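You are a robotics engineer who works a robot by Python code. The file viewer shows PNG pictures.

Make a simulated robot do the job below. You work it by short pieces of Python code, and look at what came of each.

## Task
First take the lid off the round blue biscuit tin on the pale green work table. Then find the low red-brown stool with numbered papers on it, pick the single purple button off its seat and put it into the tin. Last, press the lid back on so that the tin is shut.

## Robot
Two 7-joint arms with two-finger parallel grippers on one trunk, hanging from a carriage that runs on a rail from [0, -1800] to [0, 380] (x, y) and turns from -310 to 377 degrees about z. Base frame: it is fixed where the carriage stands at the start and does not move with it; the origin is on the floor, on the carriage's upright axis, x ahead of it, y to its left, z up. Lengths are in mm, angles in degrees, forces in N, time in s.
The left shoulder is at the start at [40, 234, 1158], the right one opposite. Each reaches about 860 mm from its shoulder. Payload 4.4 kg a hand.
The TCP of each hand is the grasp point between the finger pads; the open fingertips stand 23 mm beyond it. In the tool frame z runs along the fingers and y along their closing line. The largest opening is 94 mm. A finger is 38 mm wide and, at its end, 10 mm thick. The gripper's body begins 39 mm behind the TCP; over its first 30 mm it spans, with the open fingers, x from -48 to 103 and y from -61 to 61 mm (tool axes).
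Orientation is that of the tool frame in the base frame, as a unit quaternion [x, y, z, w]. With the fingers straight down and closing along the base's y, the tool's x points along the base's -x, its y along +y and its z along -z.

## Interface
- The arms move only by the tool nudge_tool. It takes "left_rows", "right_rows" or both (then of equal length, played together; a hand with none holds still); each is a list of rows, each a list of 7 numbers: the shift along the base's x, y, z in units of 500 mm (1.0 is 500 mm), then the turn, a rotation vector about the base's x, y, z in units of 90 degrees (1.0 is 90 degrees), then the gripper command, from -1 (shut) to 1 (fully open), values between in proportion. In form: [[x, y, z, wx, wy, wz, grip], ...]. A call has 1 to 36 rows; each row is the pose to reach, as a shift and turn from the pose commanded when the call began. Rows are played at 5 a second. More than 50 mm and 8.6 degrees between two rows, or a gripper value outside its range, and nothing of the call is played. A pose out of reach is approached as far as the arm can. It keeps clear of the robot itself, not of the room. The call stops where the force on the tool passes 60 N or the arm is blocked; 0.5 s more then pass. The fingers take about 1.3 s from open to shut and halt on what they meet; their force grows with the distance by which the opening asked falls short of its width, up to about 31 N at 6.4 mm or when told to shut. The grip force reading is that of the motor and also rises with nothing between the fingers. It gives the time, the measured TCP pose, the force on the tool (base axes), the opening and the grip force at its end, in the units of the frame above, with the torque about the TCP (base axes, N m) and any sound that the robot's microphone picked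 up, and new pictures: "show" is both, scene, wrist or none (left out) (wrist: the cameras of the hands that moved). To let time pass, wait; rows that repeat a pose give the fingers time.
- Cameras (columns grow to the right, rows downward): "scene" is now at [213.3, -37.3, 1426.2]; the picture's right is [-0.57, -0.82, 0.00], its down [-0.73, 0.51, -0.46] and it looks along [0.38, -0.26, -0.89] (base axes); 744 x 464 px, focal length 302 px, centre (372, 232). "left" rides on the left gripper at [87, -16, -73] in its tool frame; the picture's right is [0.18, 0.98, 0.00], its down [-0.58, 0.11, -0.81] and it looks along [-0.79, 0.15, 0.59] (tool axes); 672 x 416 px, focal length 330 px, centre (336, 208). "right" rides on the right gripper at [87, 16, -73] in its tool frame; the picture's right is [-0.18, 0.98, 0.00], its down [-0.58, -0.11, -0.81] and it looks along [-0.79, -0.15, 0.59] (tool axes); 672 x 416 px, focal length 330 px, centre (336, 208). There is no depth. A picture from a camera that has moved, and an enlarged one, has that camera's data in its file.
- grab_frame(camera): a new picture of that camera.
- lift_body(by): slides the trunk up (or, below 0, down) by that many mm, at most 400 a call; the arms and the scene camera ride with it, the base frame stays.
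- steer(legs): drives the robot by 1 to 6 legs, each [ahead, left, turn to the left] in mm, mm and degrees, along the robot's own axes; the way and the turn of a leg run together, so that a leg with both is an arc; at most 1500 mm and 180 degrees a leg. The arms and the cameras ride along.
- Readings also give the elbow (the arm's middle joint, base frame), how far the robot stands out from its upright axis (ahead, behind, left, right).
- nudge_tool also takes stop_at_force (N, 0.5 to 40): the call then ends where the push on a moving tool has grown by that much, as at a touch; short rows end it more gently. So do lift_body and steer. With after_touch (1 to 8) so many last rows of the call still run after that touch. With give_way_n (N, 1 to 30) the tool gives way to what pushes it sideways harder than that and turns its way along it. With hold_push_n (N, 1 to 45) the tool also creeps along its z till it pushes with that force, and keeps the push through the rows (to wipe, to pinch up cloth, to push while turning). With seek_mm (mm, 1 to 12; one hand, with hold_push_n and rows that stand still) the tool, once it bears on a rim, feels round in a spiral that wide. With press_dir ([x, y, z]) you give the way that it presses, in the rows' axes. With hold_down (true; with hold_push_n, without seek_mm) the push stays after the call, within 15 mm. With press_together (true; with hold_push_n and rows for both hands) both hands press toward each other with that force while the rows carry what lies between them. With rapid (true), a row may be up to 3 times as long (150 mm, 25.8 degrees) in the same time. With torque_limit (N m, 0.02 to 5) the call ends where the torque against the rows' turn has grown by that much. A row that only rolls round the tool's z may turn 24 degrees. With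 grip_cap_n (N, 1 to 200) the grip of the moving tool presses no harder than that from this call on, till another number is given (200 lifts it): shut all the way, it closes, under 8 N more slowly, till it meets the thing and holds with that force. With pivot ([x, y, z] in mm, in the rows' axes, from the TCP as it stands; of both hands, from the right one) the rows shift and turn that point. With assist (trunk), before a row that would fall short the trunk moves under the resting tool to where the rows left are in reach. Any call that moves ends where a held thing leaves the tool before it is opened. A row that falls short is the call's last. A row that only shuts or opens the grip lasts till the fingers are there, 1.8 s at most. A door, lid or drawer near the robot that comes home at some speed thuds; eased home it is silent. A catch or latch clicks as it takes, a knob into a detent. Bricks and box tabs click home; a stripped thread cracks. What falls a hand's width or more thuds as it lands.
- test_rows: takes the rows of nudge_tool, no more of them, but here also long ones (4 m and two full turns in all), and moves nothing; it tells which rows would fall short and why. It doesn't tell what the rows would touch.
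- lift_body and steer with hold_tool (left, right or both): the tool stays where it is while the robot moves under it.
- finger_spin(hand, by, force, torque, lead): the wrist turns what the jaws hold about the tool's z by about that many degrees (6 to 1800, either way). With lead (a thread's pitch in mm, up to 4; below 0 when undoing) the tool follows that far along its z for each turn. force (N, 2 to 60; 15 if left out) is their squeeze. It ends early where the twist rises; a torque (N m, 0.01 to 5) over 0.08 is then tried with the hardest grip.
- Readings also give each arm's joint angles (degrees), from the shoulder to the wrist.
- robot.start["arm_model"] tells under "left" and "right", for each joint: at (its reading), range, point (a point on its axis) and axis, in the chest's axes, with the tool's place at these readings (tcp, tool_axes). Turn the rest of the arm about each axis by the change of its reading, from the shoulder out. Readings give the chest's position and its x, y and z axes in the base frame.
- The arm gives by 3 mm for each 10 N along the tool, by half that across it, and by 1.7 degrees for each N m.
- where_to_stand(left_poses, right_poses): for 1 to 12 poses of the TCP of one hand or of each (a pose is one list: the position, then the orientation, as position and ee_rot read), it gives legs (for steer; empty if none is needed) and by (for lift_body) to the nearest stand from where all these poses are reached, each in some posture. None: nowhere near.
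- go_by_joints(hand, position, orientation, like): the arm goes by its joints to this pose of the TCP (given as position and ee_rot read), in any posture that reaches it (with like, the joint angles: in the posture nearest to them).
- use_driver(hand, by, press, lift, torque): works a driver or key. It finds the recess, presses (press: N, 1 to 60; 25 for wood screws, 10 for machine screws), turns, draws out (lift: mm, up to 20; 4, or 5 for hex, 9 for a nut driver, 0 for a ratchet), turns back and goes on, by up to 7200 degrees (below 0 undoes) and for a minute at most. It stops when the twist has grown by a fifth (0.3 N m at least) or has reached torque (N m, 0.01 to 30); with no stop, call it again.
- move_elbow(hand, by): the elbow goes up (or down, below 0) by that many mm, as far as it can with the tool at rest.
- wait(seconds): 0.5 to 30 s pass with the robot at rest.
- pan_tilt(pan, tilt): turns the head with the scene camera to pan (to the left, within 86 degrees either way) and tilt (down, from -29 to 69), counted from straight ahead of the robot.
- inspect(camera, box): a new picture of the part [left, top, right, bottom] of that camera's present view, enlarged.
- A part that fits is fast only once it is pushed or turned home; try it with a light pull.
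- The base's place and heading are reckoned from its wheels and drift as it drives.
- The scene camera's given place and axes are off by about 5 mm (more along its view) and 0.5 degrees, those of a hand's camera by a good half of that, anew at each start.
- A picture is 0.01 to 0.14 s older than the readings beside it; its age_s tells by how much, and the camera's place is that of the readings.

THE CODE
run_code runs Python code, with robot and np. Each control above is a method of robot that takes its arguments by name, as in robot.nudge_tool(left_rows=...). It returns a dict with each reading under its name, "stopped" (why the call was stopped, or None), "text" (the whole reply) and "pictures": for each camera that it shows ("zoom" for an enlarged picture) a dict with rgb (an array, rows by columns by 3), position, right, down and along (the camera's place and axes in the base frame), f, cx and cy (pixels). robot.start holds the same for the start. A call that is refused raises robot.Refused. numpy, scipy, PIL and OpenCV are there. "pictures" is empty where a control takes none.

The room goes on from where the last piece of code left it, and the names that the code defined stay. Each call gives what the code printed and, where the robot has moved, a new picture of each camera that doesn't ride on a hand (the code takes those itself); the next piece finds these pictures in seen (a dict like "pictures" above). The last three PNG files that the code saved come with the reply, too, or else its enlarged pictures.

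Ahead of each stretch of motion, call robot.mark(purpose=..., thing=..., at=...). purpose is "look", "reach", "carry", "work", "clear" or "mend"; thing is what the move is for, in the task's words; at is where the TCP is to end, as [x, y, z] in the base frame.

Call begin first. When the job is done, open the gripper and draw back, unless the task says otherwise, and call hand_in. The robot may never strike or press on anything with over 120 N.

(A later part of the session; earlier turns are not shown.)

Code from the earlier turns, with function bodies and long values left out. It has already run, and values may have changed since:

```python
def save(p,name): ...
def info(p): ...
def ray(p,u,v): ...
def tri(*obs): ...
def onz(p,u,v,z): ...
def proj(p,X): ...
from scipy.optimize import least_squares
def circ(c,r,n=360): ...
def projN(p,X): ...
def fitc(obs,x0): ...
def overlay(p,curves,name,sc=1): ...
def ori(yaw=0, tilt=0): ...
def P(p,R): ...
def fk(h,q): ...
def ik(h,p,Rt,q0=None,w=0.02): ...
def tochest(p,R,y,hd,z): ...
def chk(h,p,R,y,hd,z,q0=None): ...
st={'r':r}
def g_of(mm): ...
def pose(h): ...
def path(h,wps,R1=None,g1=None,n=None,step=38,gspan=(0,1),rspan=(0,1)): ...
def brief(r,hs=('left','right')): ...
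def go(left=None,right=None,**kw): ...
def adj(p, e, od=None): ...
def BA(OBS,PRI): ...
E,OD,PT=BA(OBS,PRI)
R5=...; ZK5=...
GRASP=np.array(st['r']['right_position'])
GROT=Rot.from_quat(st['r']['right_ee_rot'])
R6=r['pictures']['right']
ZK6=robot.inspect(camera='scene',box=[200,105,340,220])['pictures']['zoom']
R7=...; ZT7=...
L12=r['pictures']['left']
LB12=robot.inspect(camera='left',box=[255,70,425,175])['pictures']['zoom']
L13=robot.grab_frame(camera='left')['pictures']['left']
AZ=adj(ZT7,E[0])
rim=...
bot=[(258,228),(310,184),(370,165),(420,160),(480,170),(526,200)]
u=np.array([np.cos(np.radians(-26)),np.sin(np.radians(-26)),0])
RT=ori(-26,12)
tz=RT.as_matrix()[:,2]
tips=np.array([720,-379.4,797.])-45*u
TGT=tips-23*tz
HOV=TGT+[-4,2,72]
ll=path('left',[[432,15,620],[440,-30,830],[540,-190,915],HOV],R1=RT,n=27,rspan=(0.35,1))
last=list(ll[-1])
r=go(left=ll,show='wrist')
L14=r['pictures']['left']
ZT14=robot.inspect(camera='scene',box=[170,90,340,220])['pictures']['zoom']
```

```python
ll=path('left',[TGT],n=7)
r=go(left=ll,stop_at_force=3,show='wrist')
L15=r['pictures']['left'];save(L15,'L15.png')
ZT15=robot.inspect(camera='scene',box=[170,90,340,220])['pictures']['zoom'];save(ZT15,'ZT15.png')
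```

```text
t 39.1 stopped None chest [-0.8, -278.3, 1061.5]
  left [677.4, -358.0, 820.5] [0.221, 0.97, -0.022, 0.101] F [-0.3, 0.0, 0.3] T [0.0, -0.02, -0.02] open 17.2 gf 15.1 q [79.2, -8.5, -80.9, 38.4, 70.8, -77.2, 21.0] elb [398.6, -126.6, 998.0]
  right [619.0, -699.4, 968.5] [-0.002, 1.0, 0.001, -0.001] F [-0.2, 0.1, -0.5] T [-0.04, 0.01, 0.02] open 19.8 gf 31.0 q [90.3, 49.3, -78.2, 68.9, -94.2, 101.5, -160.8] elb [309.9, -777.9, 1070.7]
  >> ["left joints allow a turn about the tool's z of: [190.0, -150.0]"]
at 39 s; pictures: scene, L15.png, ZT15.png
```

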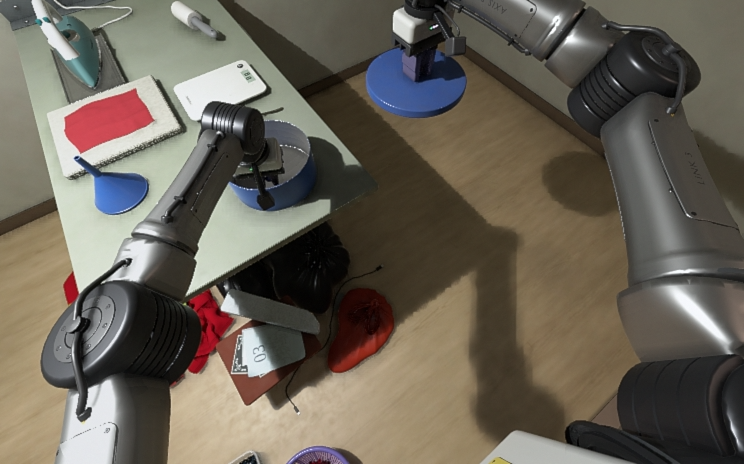

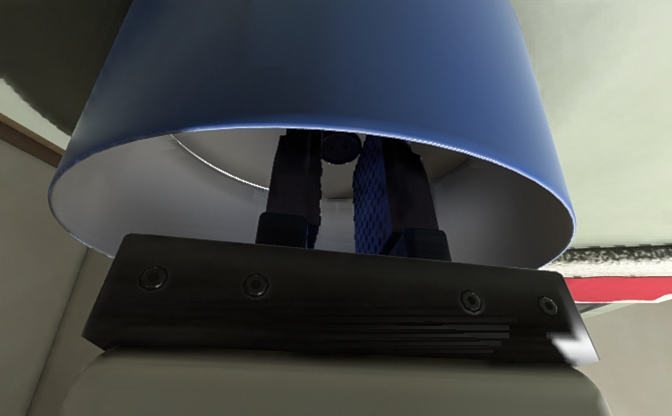

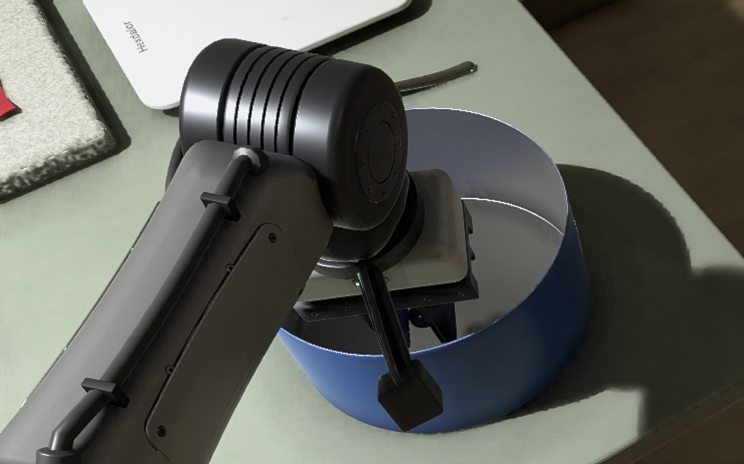

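```python
robot.mark(purpose='clear',thing='purple button, let go in the tin',at=[668,-354,900])
r=go(left=[[0,0,0,0,0,0,g_of(32)]])
ll=path('left',[[668,-354,900]],n=5)
r=go(left=ll,show='wrist')
L16=r['pictures']['left'];save(L16,'L16.png')
ZT16=robot.inspect(camera='scene',box=[170,90,340,220])['pictures']['zoom'];save(ZT16,'ZT16.png')
```

```text
t 39.9 stopped None chest [-0.8, -278.3, 1061.5]
  left [677.0, -358.3, 820.5] [0.221, 0.97, -0.023, 0.101] F [0.0, 0.7, 0.4] T [0.01, 0.01, -0.04] open 32.1 gf 0.1 q [79.2, -8.5, -80.9, 38.6, 70.8, -77.2, 21.2] elb [399.8, -129.1, 998.3]
  right [619.1, -699.5, 968.6] [-0.002, 1.0, 0.001, -0.001] F [0.2, -0.8, -2.0] T [0.0, -0.01, 0.01] open 19.8 gf 30.9 q [90.3, 49.3, -78.2, 68.9, -94.2, 101.5, -160.8] elb [309.9, -777.9, 1070.7]
  >> ["left joints allow a turn about the tool's z of: [190.0, -150.0]"]
t 41.3 stopped None chest [0.2, -278.2, 1056.1]
  left [666.4, -354.1, 899.0] [0.221, 0.97, -0.022, 0.101] F [0.8, -0.2, 0.2] T [-0.01, -0.01, -0.02] open 32.1 gf 0.0 q [86.4, -4.8, -80.8, 47.3, 75.8, -83.8, 25.7] elb [410.4, -106.8, 1036.4]
  right [619.1, -699.6, 968.6] [-0.002, 1.0, 0.001, -0.001] F [0.4, -0.4, -2.3] T [0.01, -0.04, 0.01] open 19.8 gf 30.6 q [90.8, 49.1, -78.1, 68.7, -94.1, 102.0, -160.9] elb [308.8, -776.0, 1066.1]
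  >> ["left joints allow a turn about the tool's z of: [190.0, -150.0]"]
at 41 s; pictures: scene, L16.png, ZT16.png
```

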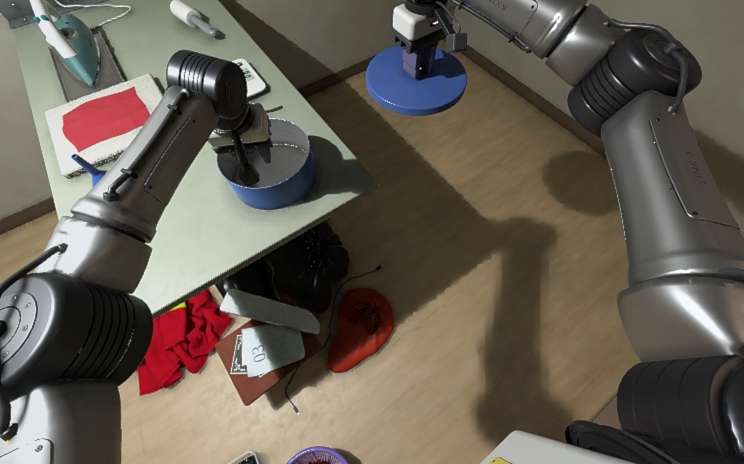

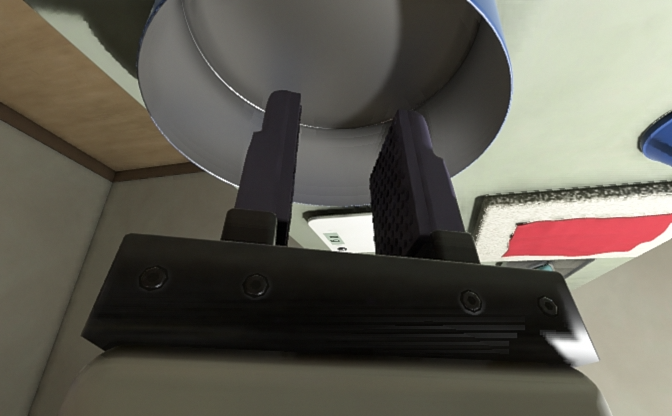

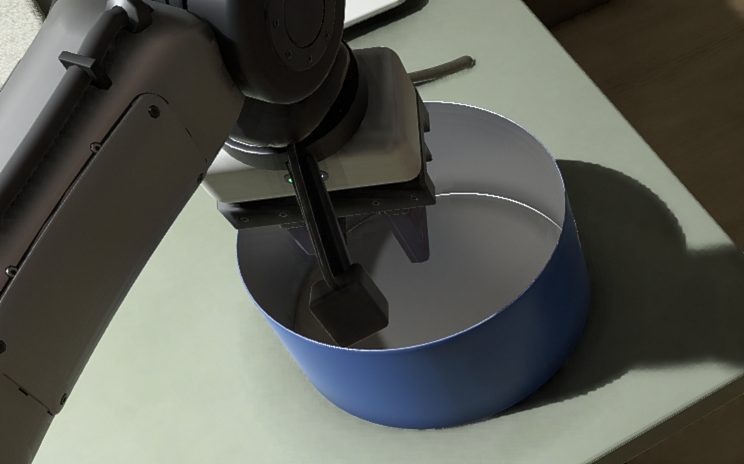

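```python
print(proj(L16,[682,-361,756]),proj(ZT16,[682,-361,756]))
robot.mark(purpose='clear',thing='left hand, out of the tin',at=[645,-338,935])
ll=path('left',[[645,-338,935]],R1=ori(-24,-2),g1=g_of(55),n=5)
t=robot.test_rows(left_rows=ll);print(t['text'])
if 'every row' in t['text']:
    r=go(left=ll,show='wrist')
    L17=r['pictures']['left'];save(L17,'L17.png');print(proj(L17,[682,-361,756]))
    LZ17=robot.inspect(camera='left',box=[190,0,470,170])['pictures']['zoom'];save(LZ17,'LZ17.png')
```

```text
[340.34955994 -18.65029767] [430.1918376 344.625865 ]
every row is in reach
t 42.9 stopped None chest [0.2, -278.1, 1056.1]
  left [646.2, -339.6, 936.7] [0.21, 0.978, 0.0, -0.018] F [-0.2, 0.8, 0.3] T [0.02, -0.02, 0.0] open 55.1 gf 0.1 q [90.0, -8.1, -78.5, 38.9, 82.2, -98.9, 22.3] elb [406.8, -126.0, 1062.0]
  right [619.0, -699.4, 968.5] [-0.002, 1.0, 0.001, -0.001] F [-0.1, -1.3, -1.5] T [-0.02, 0.0, 0.0] open 19.8 gf 30.9 q [90.8, 49.1, -78.1, 68.7, -94.1, 102.0, -160.9] elb [308.8, -776.0, 1066.1]
  >> ["left joints allow a turn about the tool's z of: [190.0, -150.0]"]
[320.56082031  49.92236749]
at 43 s; pictures: scene, L17.png, LZ17.png
```

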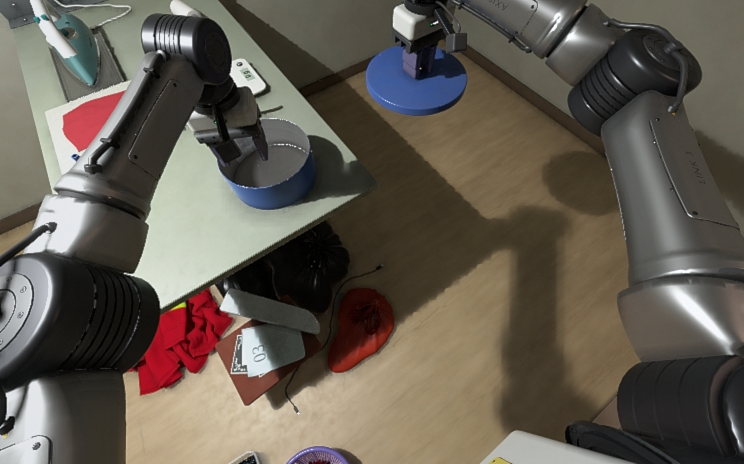

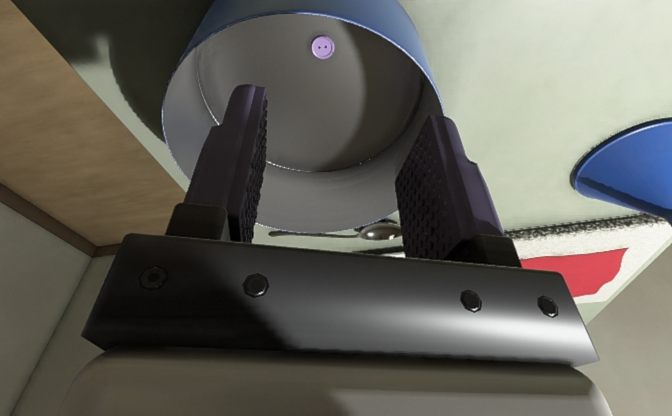

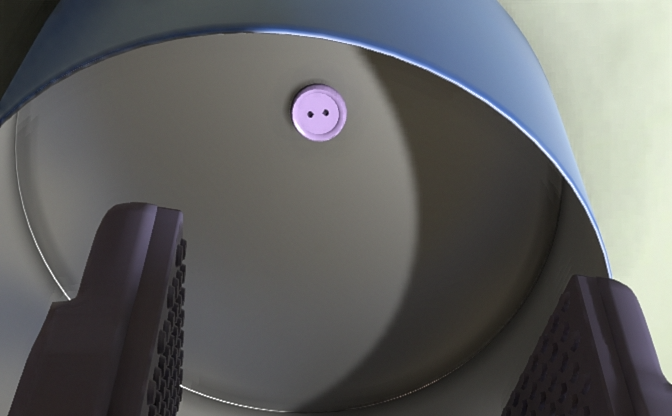

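```python
ll=path('left',[[585,-250,935],[520,-150,905]],R1=ori(-58,18),g1=1.0,n=14)
rr=path('right',[[675,-530,945],[712,-405,912],GRASP+[0,0,30]],R1=GROT,n=14)
t=robot.test_rows(left_rows=ll,right_rows=rr);print(t['text'])
if 'every row' in t['text']:
    robot.mark(purpose='carry',thing='lid, back onto the tin',at=list(map(float,GRASP)))
    r=go(left=ll,right=rr,show='wrist')
    L18=r['pictures']['left'];save(L18,'L18.png');R18=r['pictures']['right'];save(R18,'R18.png')
    ZK18=robot.inspect(camera='scene',box=[200,105,340,220])['pictures']['zoom'];save(ZK18,'ZK18.png')
    print(GRASP,GROT.as_quat())
```

```text
every row is in reach
t 46.1 stopped None chest [0.3, -279.5, 1063.3]
  left [517.9, -147.9, 903.9] [0.479, 0.864, -0.076, 0.136] F [0.2, 0.3, 0.0] T [-0.02, 0.02, 0.02] open 91.5 gf 0.0 q [76.4, 40.6, -73.0, 109.7, 80.3, -83.2, 8.7] elb [336.5, 178.5, 1001.8]
  right [721.2, -378.3, 894.0] [-0.002, 1.0, 0.001, -0.001] F [0.3, -0.3, -1.5] T [-0.03, 0.03, 0.03] open 19.8 gf 30.7 q [87.6, 2.0, -81.8, 28.3, -98.2, 91.8, -154.0] elb [420.2, -496.6, 1049.3]
  >> ["left joints allow a turn about the tool's z of: [180.0, -160.0]", "right joints allow a turn about the tool's z of: [320.0, -10.0]"]
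[ 720.1 -379.3  864.7] [-0.002      0.9999975  0.        -0.001    ]
at 46 s; pictures: scene, L18.png, R18.png, ZK18.png
```

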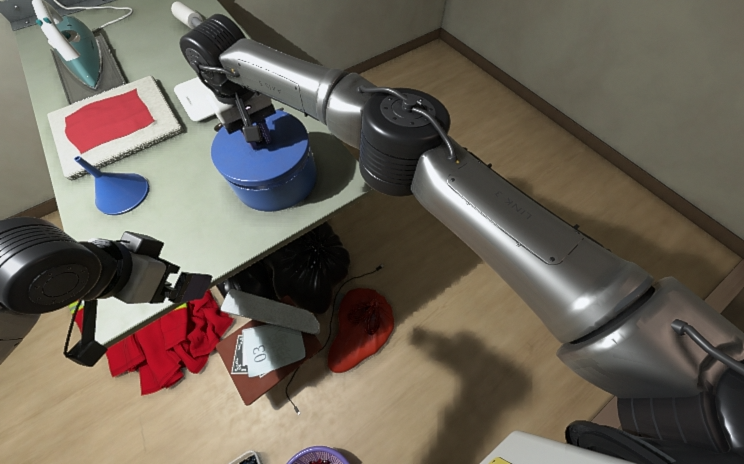

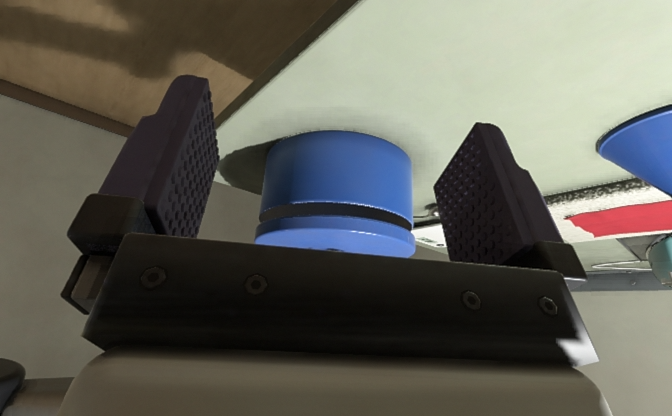

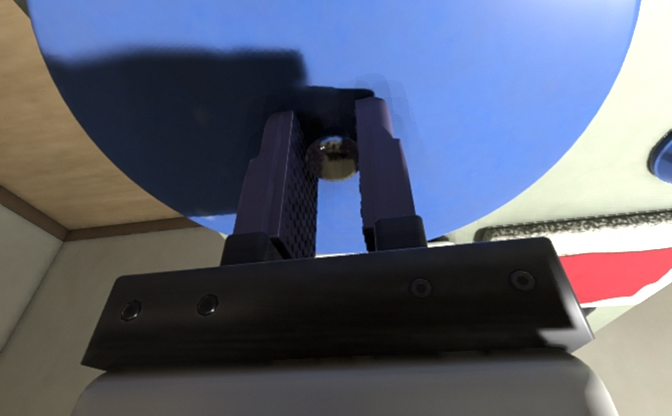

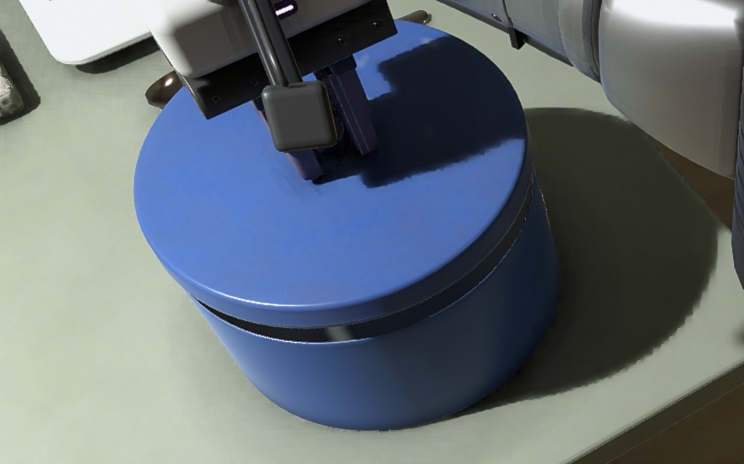

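```python
from scipy import ndimage as ndi
def blue(p):
    a=p['rgb'].astype(float);return ndi.gaussian_filter((a[...,2]-a[...,0])/(a.sum(2)+30),0.8)
def edgepts(p,c,angs,r0,r1):
    b=blue(p);out=[]
    for a in angs:
        d=np.array([np.cos(np.radians(a)),np.sin(np.radians(a))]);rs=np.arange(r0,r1,0.25)
        U=c[0]+rs*d[0];V=c[1]+rs*d[1];ok=(U>1)&(V>1)&(U<b.shape[1]-2)&(V<b.shape[0]-2)
        v=ndi.map_coordinates(b,[V[ok],U[ok]],order=1);g=-np.gradient(v);i=np.argmax(g)
        out.append((U[ok][i],V[ok][i]))
    return np.array(out)
angs=list(range(14,68,6))+list(range(116,170,6))
def toolcam():
    al=np.array([-0.7919,-0.1483,0.5923]);ri=np.array([-0.1839,0.9829,0]);return dict(position=np.array([87,16,-73.]),right=ri,down=np.cross(al,ri),along=al,f=329.9,cx=336.,cy=208.)
TC=toolcam();print(TC['down'])
for nm,p in (('R5',R5),('R6',R6),('R7',R7),('R18',R18)):
    pts=edgepts(p,(334,-60),angs,280,340)
    X=np.array([onz(TC,u,v,27.5) for u,v in pts]);print(nm,np.hypot(X[:,0],X[:,1]).round(1))
for nm,p in (('ZK5',ZK5),('ZK6',ZK6),('ZT7',ZT7),('ZK18',ZK18)):
    pts=edgepts(p,(385,270),range(30,150,10),140,185);A=adj(p,E[0])
    X=np.array([onz(A,u,v,748) for u,v in pts]);print(nm,np.hypot(X[:,0]-720,X[:,1]+379.4).round(1))
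LZ18=robot.inspect(camera='left',box=[240,120,430,265])['pictures']['zoom'];save(LZ18,'LZ18.png')
```

```text
[-0.58217167 -0.10892397 -0.80563088]
R5 [97.2 97.  96.7 96.5 96.1 96.  95.8 95.6 95.4 97.6 97.3 97.7 97.6 97.8
 98.1 98.6 98.9 99.4]
R6 [97.2 97.  96.7 96.5 96.1 96.  95.8 95.8 95.6 99.3 97.1 97.7 97.6 97.8
 98.1 98.3 98.6 99.1]
R7 [102.8  99.3  98.   97.5  96.1  96.   95.8  95.8  95.4  98.9  97.3  97.7
  97.8  98.   98.1  98.3  98.5  98.9]
R18 [97.2 97.  96.7 96.5 96.1 96.  95.8 95.8 95.6 99.3 97.1 97.7 97.6 97.8
 98.1 98.2 98.6 99. ]
ZK5 [94.8 94.9 95.3 95.4 94.3 94.3 95.2 95.4 95.7 96.5 97.5 98.4]
ZK6 [94.9 94.6 94.7 94.9 94.6 94.6 94.6 95.6 95.9 96.7 97.4 98.7]
ZT7 [95.2 94.8 95.1 95.4 94.2 94.6 94.6 95.3 95.9 96.5 97.4 98.6]
ZK18 [94.9 94.8 94.9 94.5 94.9 95.  95.2 95.5 96.2 96.8 97.5 98.8]
at 46 s; pictures: LZ18.png
```

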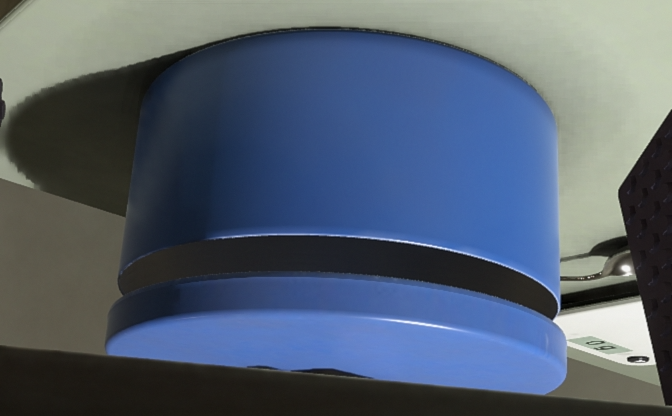

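```python
p0=pose('right')[0];d=GRASP-p0
rr=[[d[0]/500*min(1,k/1),d[1]/500*min(1,k/1),-z/500,0,0,0,-1] for k,z in enumerate((4,8,11,13),1)]
r=go(right=rr)
p0=pose('right')[0];d=GRASP-p0;print(d)
rr=[[d[0]/500,d[1]/500,-z/500,0,0,0,-1] for z in np.arange(1,-d[2]+2.1,2.0)]
r=go(right=rr,stop_at_force=6,show='wrist')
LZ19=robot.inspect(camera='left',box=[240,120,430,265])['pictures']['zoom'];save(LZ19,'LZ19.png')
ZK19=robot.inspect(camera='scene',box=[200,105,340,220])['pictures']['zoom'];save(ZK19,'ZK19.png')
```

```text
t 47.3 stopped None chest [0.2, -279.6, 1063.3]
  left [518.1, -148.1, 903.9] [0.478, 0.864, -0.076, 0.135] F [-1.3, -0.3, -0.5] T [-0.02, 0.0, 0.0] open 91.5 gf 0.1 q [76.5, 40.6, -73.0, 109.6, 80.3, -83.3, 8.8] elb [336.5, 178.5, 1001.8]
  right [719.8, -381.1, 881.7] [-0.002, 1.0, 0.0, -0.001] F [-0.5, 0.3, -0.9] T [-0.03, 0.01, 0.02] open 19.8 gf 30.8 q [86.5, 2.8, -82.1, 29.7, -98.5, 91.0, -153.4] elb [415.6, -499.3, 1044.9]
  >> ["right joints allow a turn about the tool's z of: [320.0, -20.0]"]
[  0.3   1.8 -17. ]
t 49.5 stopped None chest [0.6, -279.6, 1063.4]
  left [517.8, -147.8, 903.8] [0.478, 0.864, -0.076, 0.135] F [-0.1, -0.1, 0.1] T [0.01, -0.01, 0.02] open 91.5 gf 0.1 q [76.5, 40.6, -73.0, 109.6, 80.3, -83.3, 8.8] elb [336.5, 178.5, 1001.8]
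  right [719.8, -379.6, 865.7] [-0.002, 1.0, 0.001, 0.0] F [-1.7, 0.3, 4.4] T [0.05, 0.06, 0.0] open 19.8 gf 31.3 q [85.3, 2.0, -82.4, 28.4, -98.7, 89.5, -153.9] elb [415.2, -496.4, 1036.1]
  >> ["right joints allow a turn about the tool's z of: [320.0, -10.0]", 'heard: snap']
at 50 s; pictures: scene, LZ19.png, ZK19.png
```

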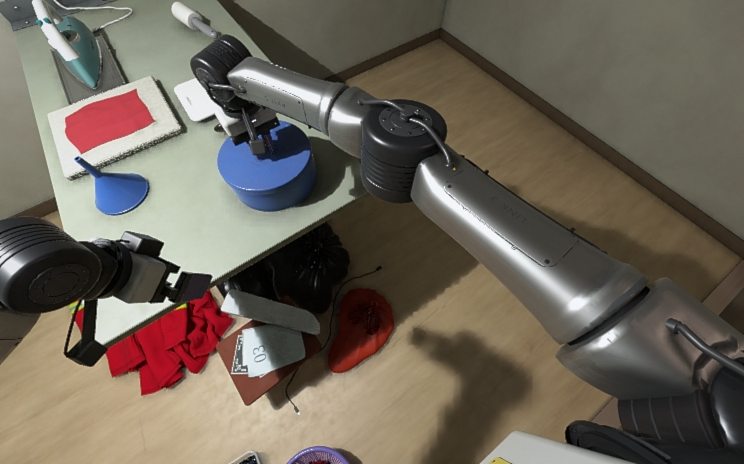

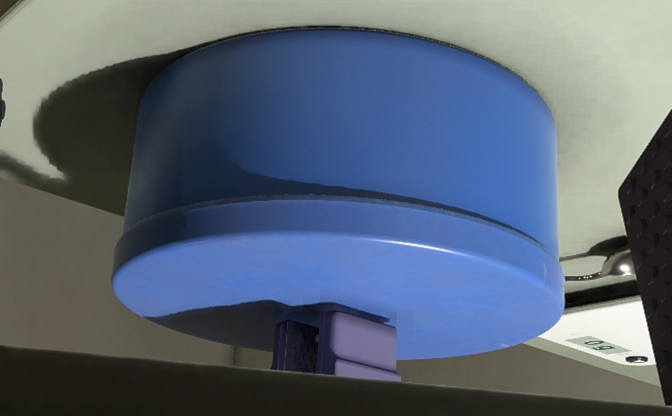

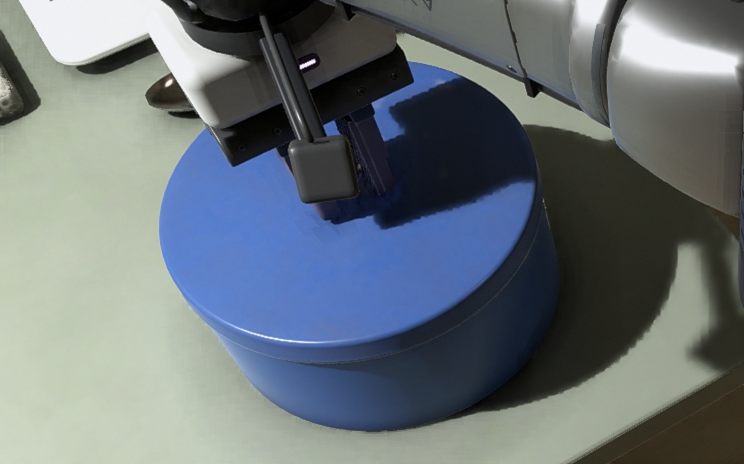

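```python
robot.mark(purpose='work',thing='lid: press it home on the tin',at=[720,-379.4,864])
rr=[[0,0,-z/500,0,0,0,-1] for z in (1.5,3,4.5,5.5)]
r=go(right=rr,stop_at_force=14,show='wrist')
R20=r['pictures']['right'];save(R20,'R20.png')
LZ20=robot.inspect(camera='left',box=[240,120,430,265])['pictures']['zoom'];save(LZ20,'LZ20.png')
```

```text
t 50.5 stopped None chest [0.6, -278.6, 1062.9]
  left [519.8, -147.3, 905.1] [0.478, 0.864, -0.076, 0.135] F [-0.2, -0.3, 0.9] T [0.04, 0.03, -0.02] open 91.5 gf 0.1 q [76.4, 40.6, -73.0, 109.6, 80.3, -83.2, 8.8] elb [336.5, 178.5, 1001.8]
  right [720.0, -378.1, 865.5] [-0.001, 1.0, 0.0, 0.0] F [-2.6, 0.1, 15.7] T [-0.01, 0.08, -0.04] open 19.8 gf 31.1 q [85.2, 2.1, -82.4, 28.6, -98.7, 89.4, -153.8] elb [415.2, -496.4, 1036.1]
  >> ["right joints allow a turn about the tool's z of: [320.0, -10.0]"]
at 51 s; pictures: scene, R20.png, LZ20.png
```

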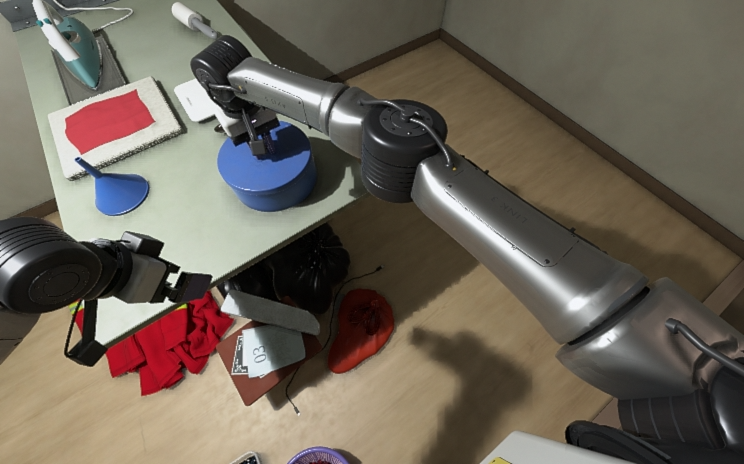

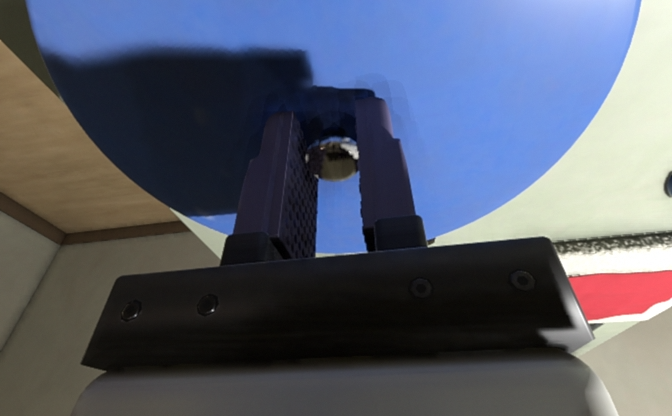

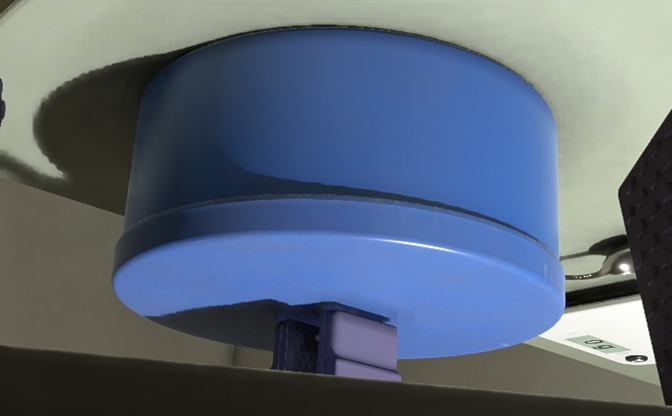

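```python
robot.mark(purpose='clear',thing='lid of the shut tin',at=[560,-540,965])
r=go(right=[[0,0,4/500,0,0,0,-1],[0,0,4/500,0,0,0,g_of(45)]])
if r['right_opening']>30:
    rr=path('right',[[717,-382,910],[660,-450,955],[560,-540,965]],g1=1.0,n=11)
    print(robot.test_rows(right_rows=rr)['text'])
    r=go(right=rr,show='wrist')
    ZK21=robot.inspect(camera='scene',box=[205,95,335,215])['pictures']['zoom'];save(ZK21,'ZK21.png')
    LZ21=robot.inspect(camera='left',box=[240,120,430,265])['pictures']['zoom'];save(LZ21,'LZ21.png')
    ZS21=robot.inspect(camera='scene',box=[190,280,340,420])['pictures']['zoom'];save(ZS21,'ZS21.png')
```

```text
t 51.6 stopped None chest [0.1, -278.6, 1062.6]
  left [517.5, -147.5, 903.5] [0.478, 0.864, -0.076, 0.135] F [-0.6, 0.1, 0.2] T [0.0, -0.01, 0.0] open 91.5 gf 0.0 q [76.5, 40.6, -73.0, 109.6, 80.3, -83.3, 8.8] elb [336.5, 178.5, 1001.8]
  right [721.5, -380.0, 861.9] [-0.001, 1.0, 0.0, 0.0] F [0.5, -1.1, 2.5] T [0.05, -0.01, -0.01] open 45.0 gf 0.0 q [85.0, 2.4, -82.5, 29.1, -98.8, 89.2, -153.6] elb [415.5, -499.8, 1034.1]
  >> ["right joints allow a turn about the tool's z of: [320.0, -10.0]"]
every row is in reach
t 54.1 stopped None chest [1.0, -278.7, 1061.3]
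  left [517.0, -147.4, 903.2] [0.478, 0.864, -0.076, 0.135] F [0.7, 0.1, 0.0] T [-0.02, -0.01, -0.02] open 91.5 gf 0.0 q [76.5, 40.6, -73.0, 109.6, 80.3, -83.3, 8.8] elb [336.5, 178.5, 1001.8]
  right [557.8, -538.0, 963.9] [-0.001, 1.0, -0.002, -0.003] F [-0.1, 0.0, 0.3] T [0.01, -0.01, -0.05] open 93.0 gf 0.1 q [88.1, 45.4, -77.1, 94.7, -90.4, 102.0, -131.0] elb [325.0, -758.3, 1058.8]
  >> ["right joints allow a turn about the tool's z of: [300.0, -40.0]"]
at 54 s; pictures: scene, ZK21.png, LZ21.png, ZS21.png
```

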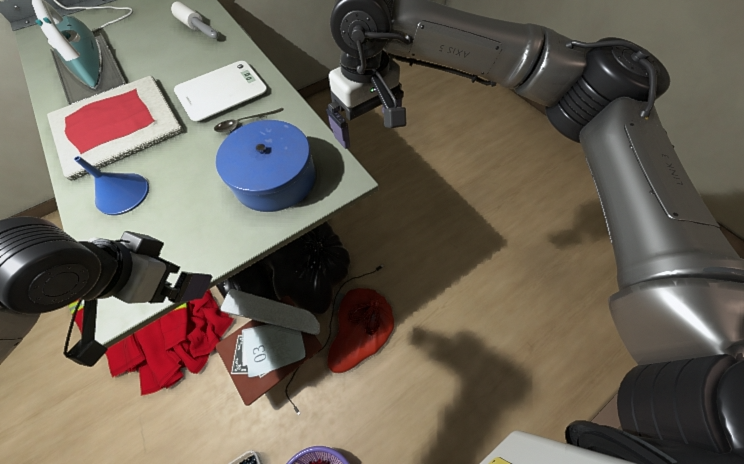

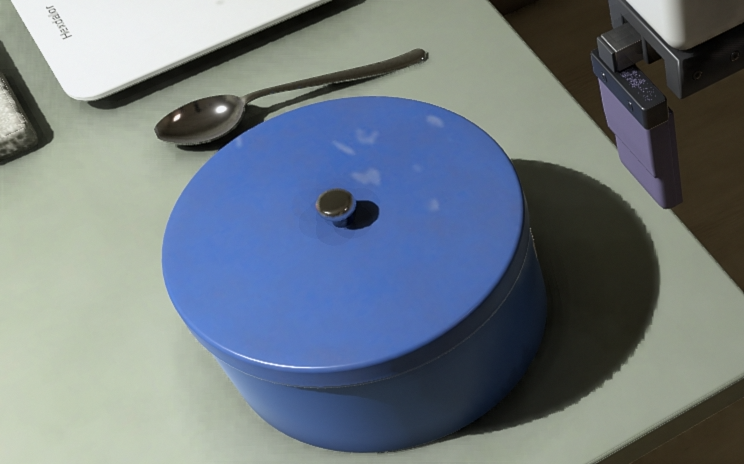

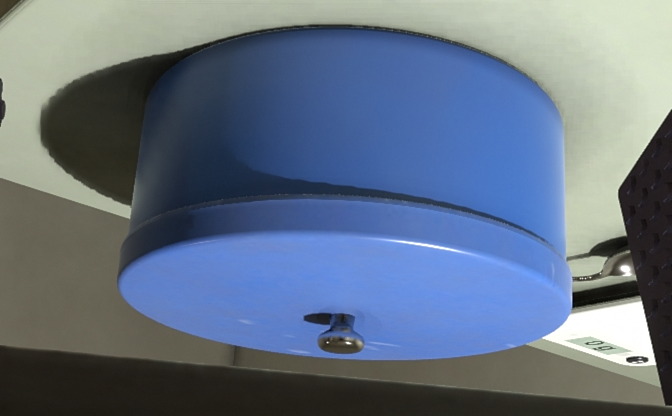

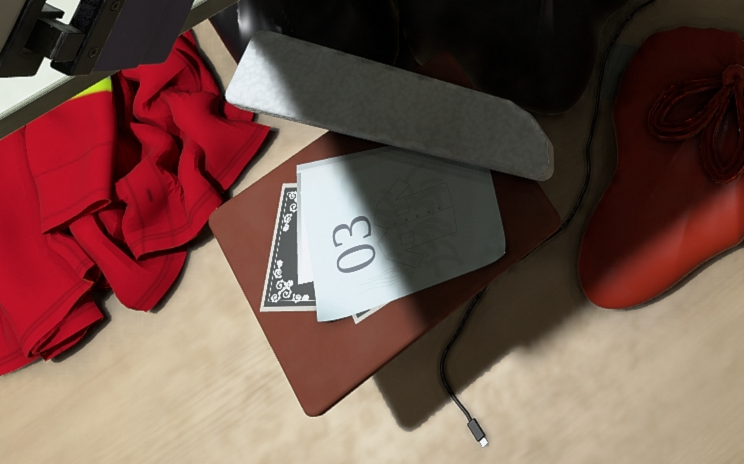

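Request:
hand_in()

```text
Handed in.
```

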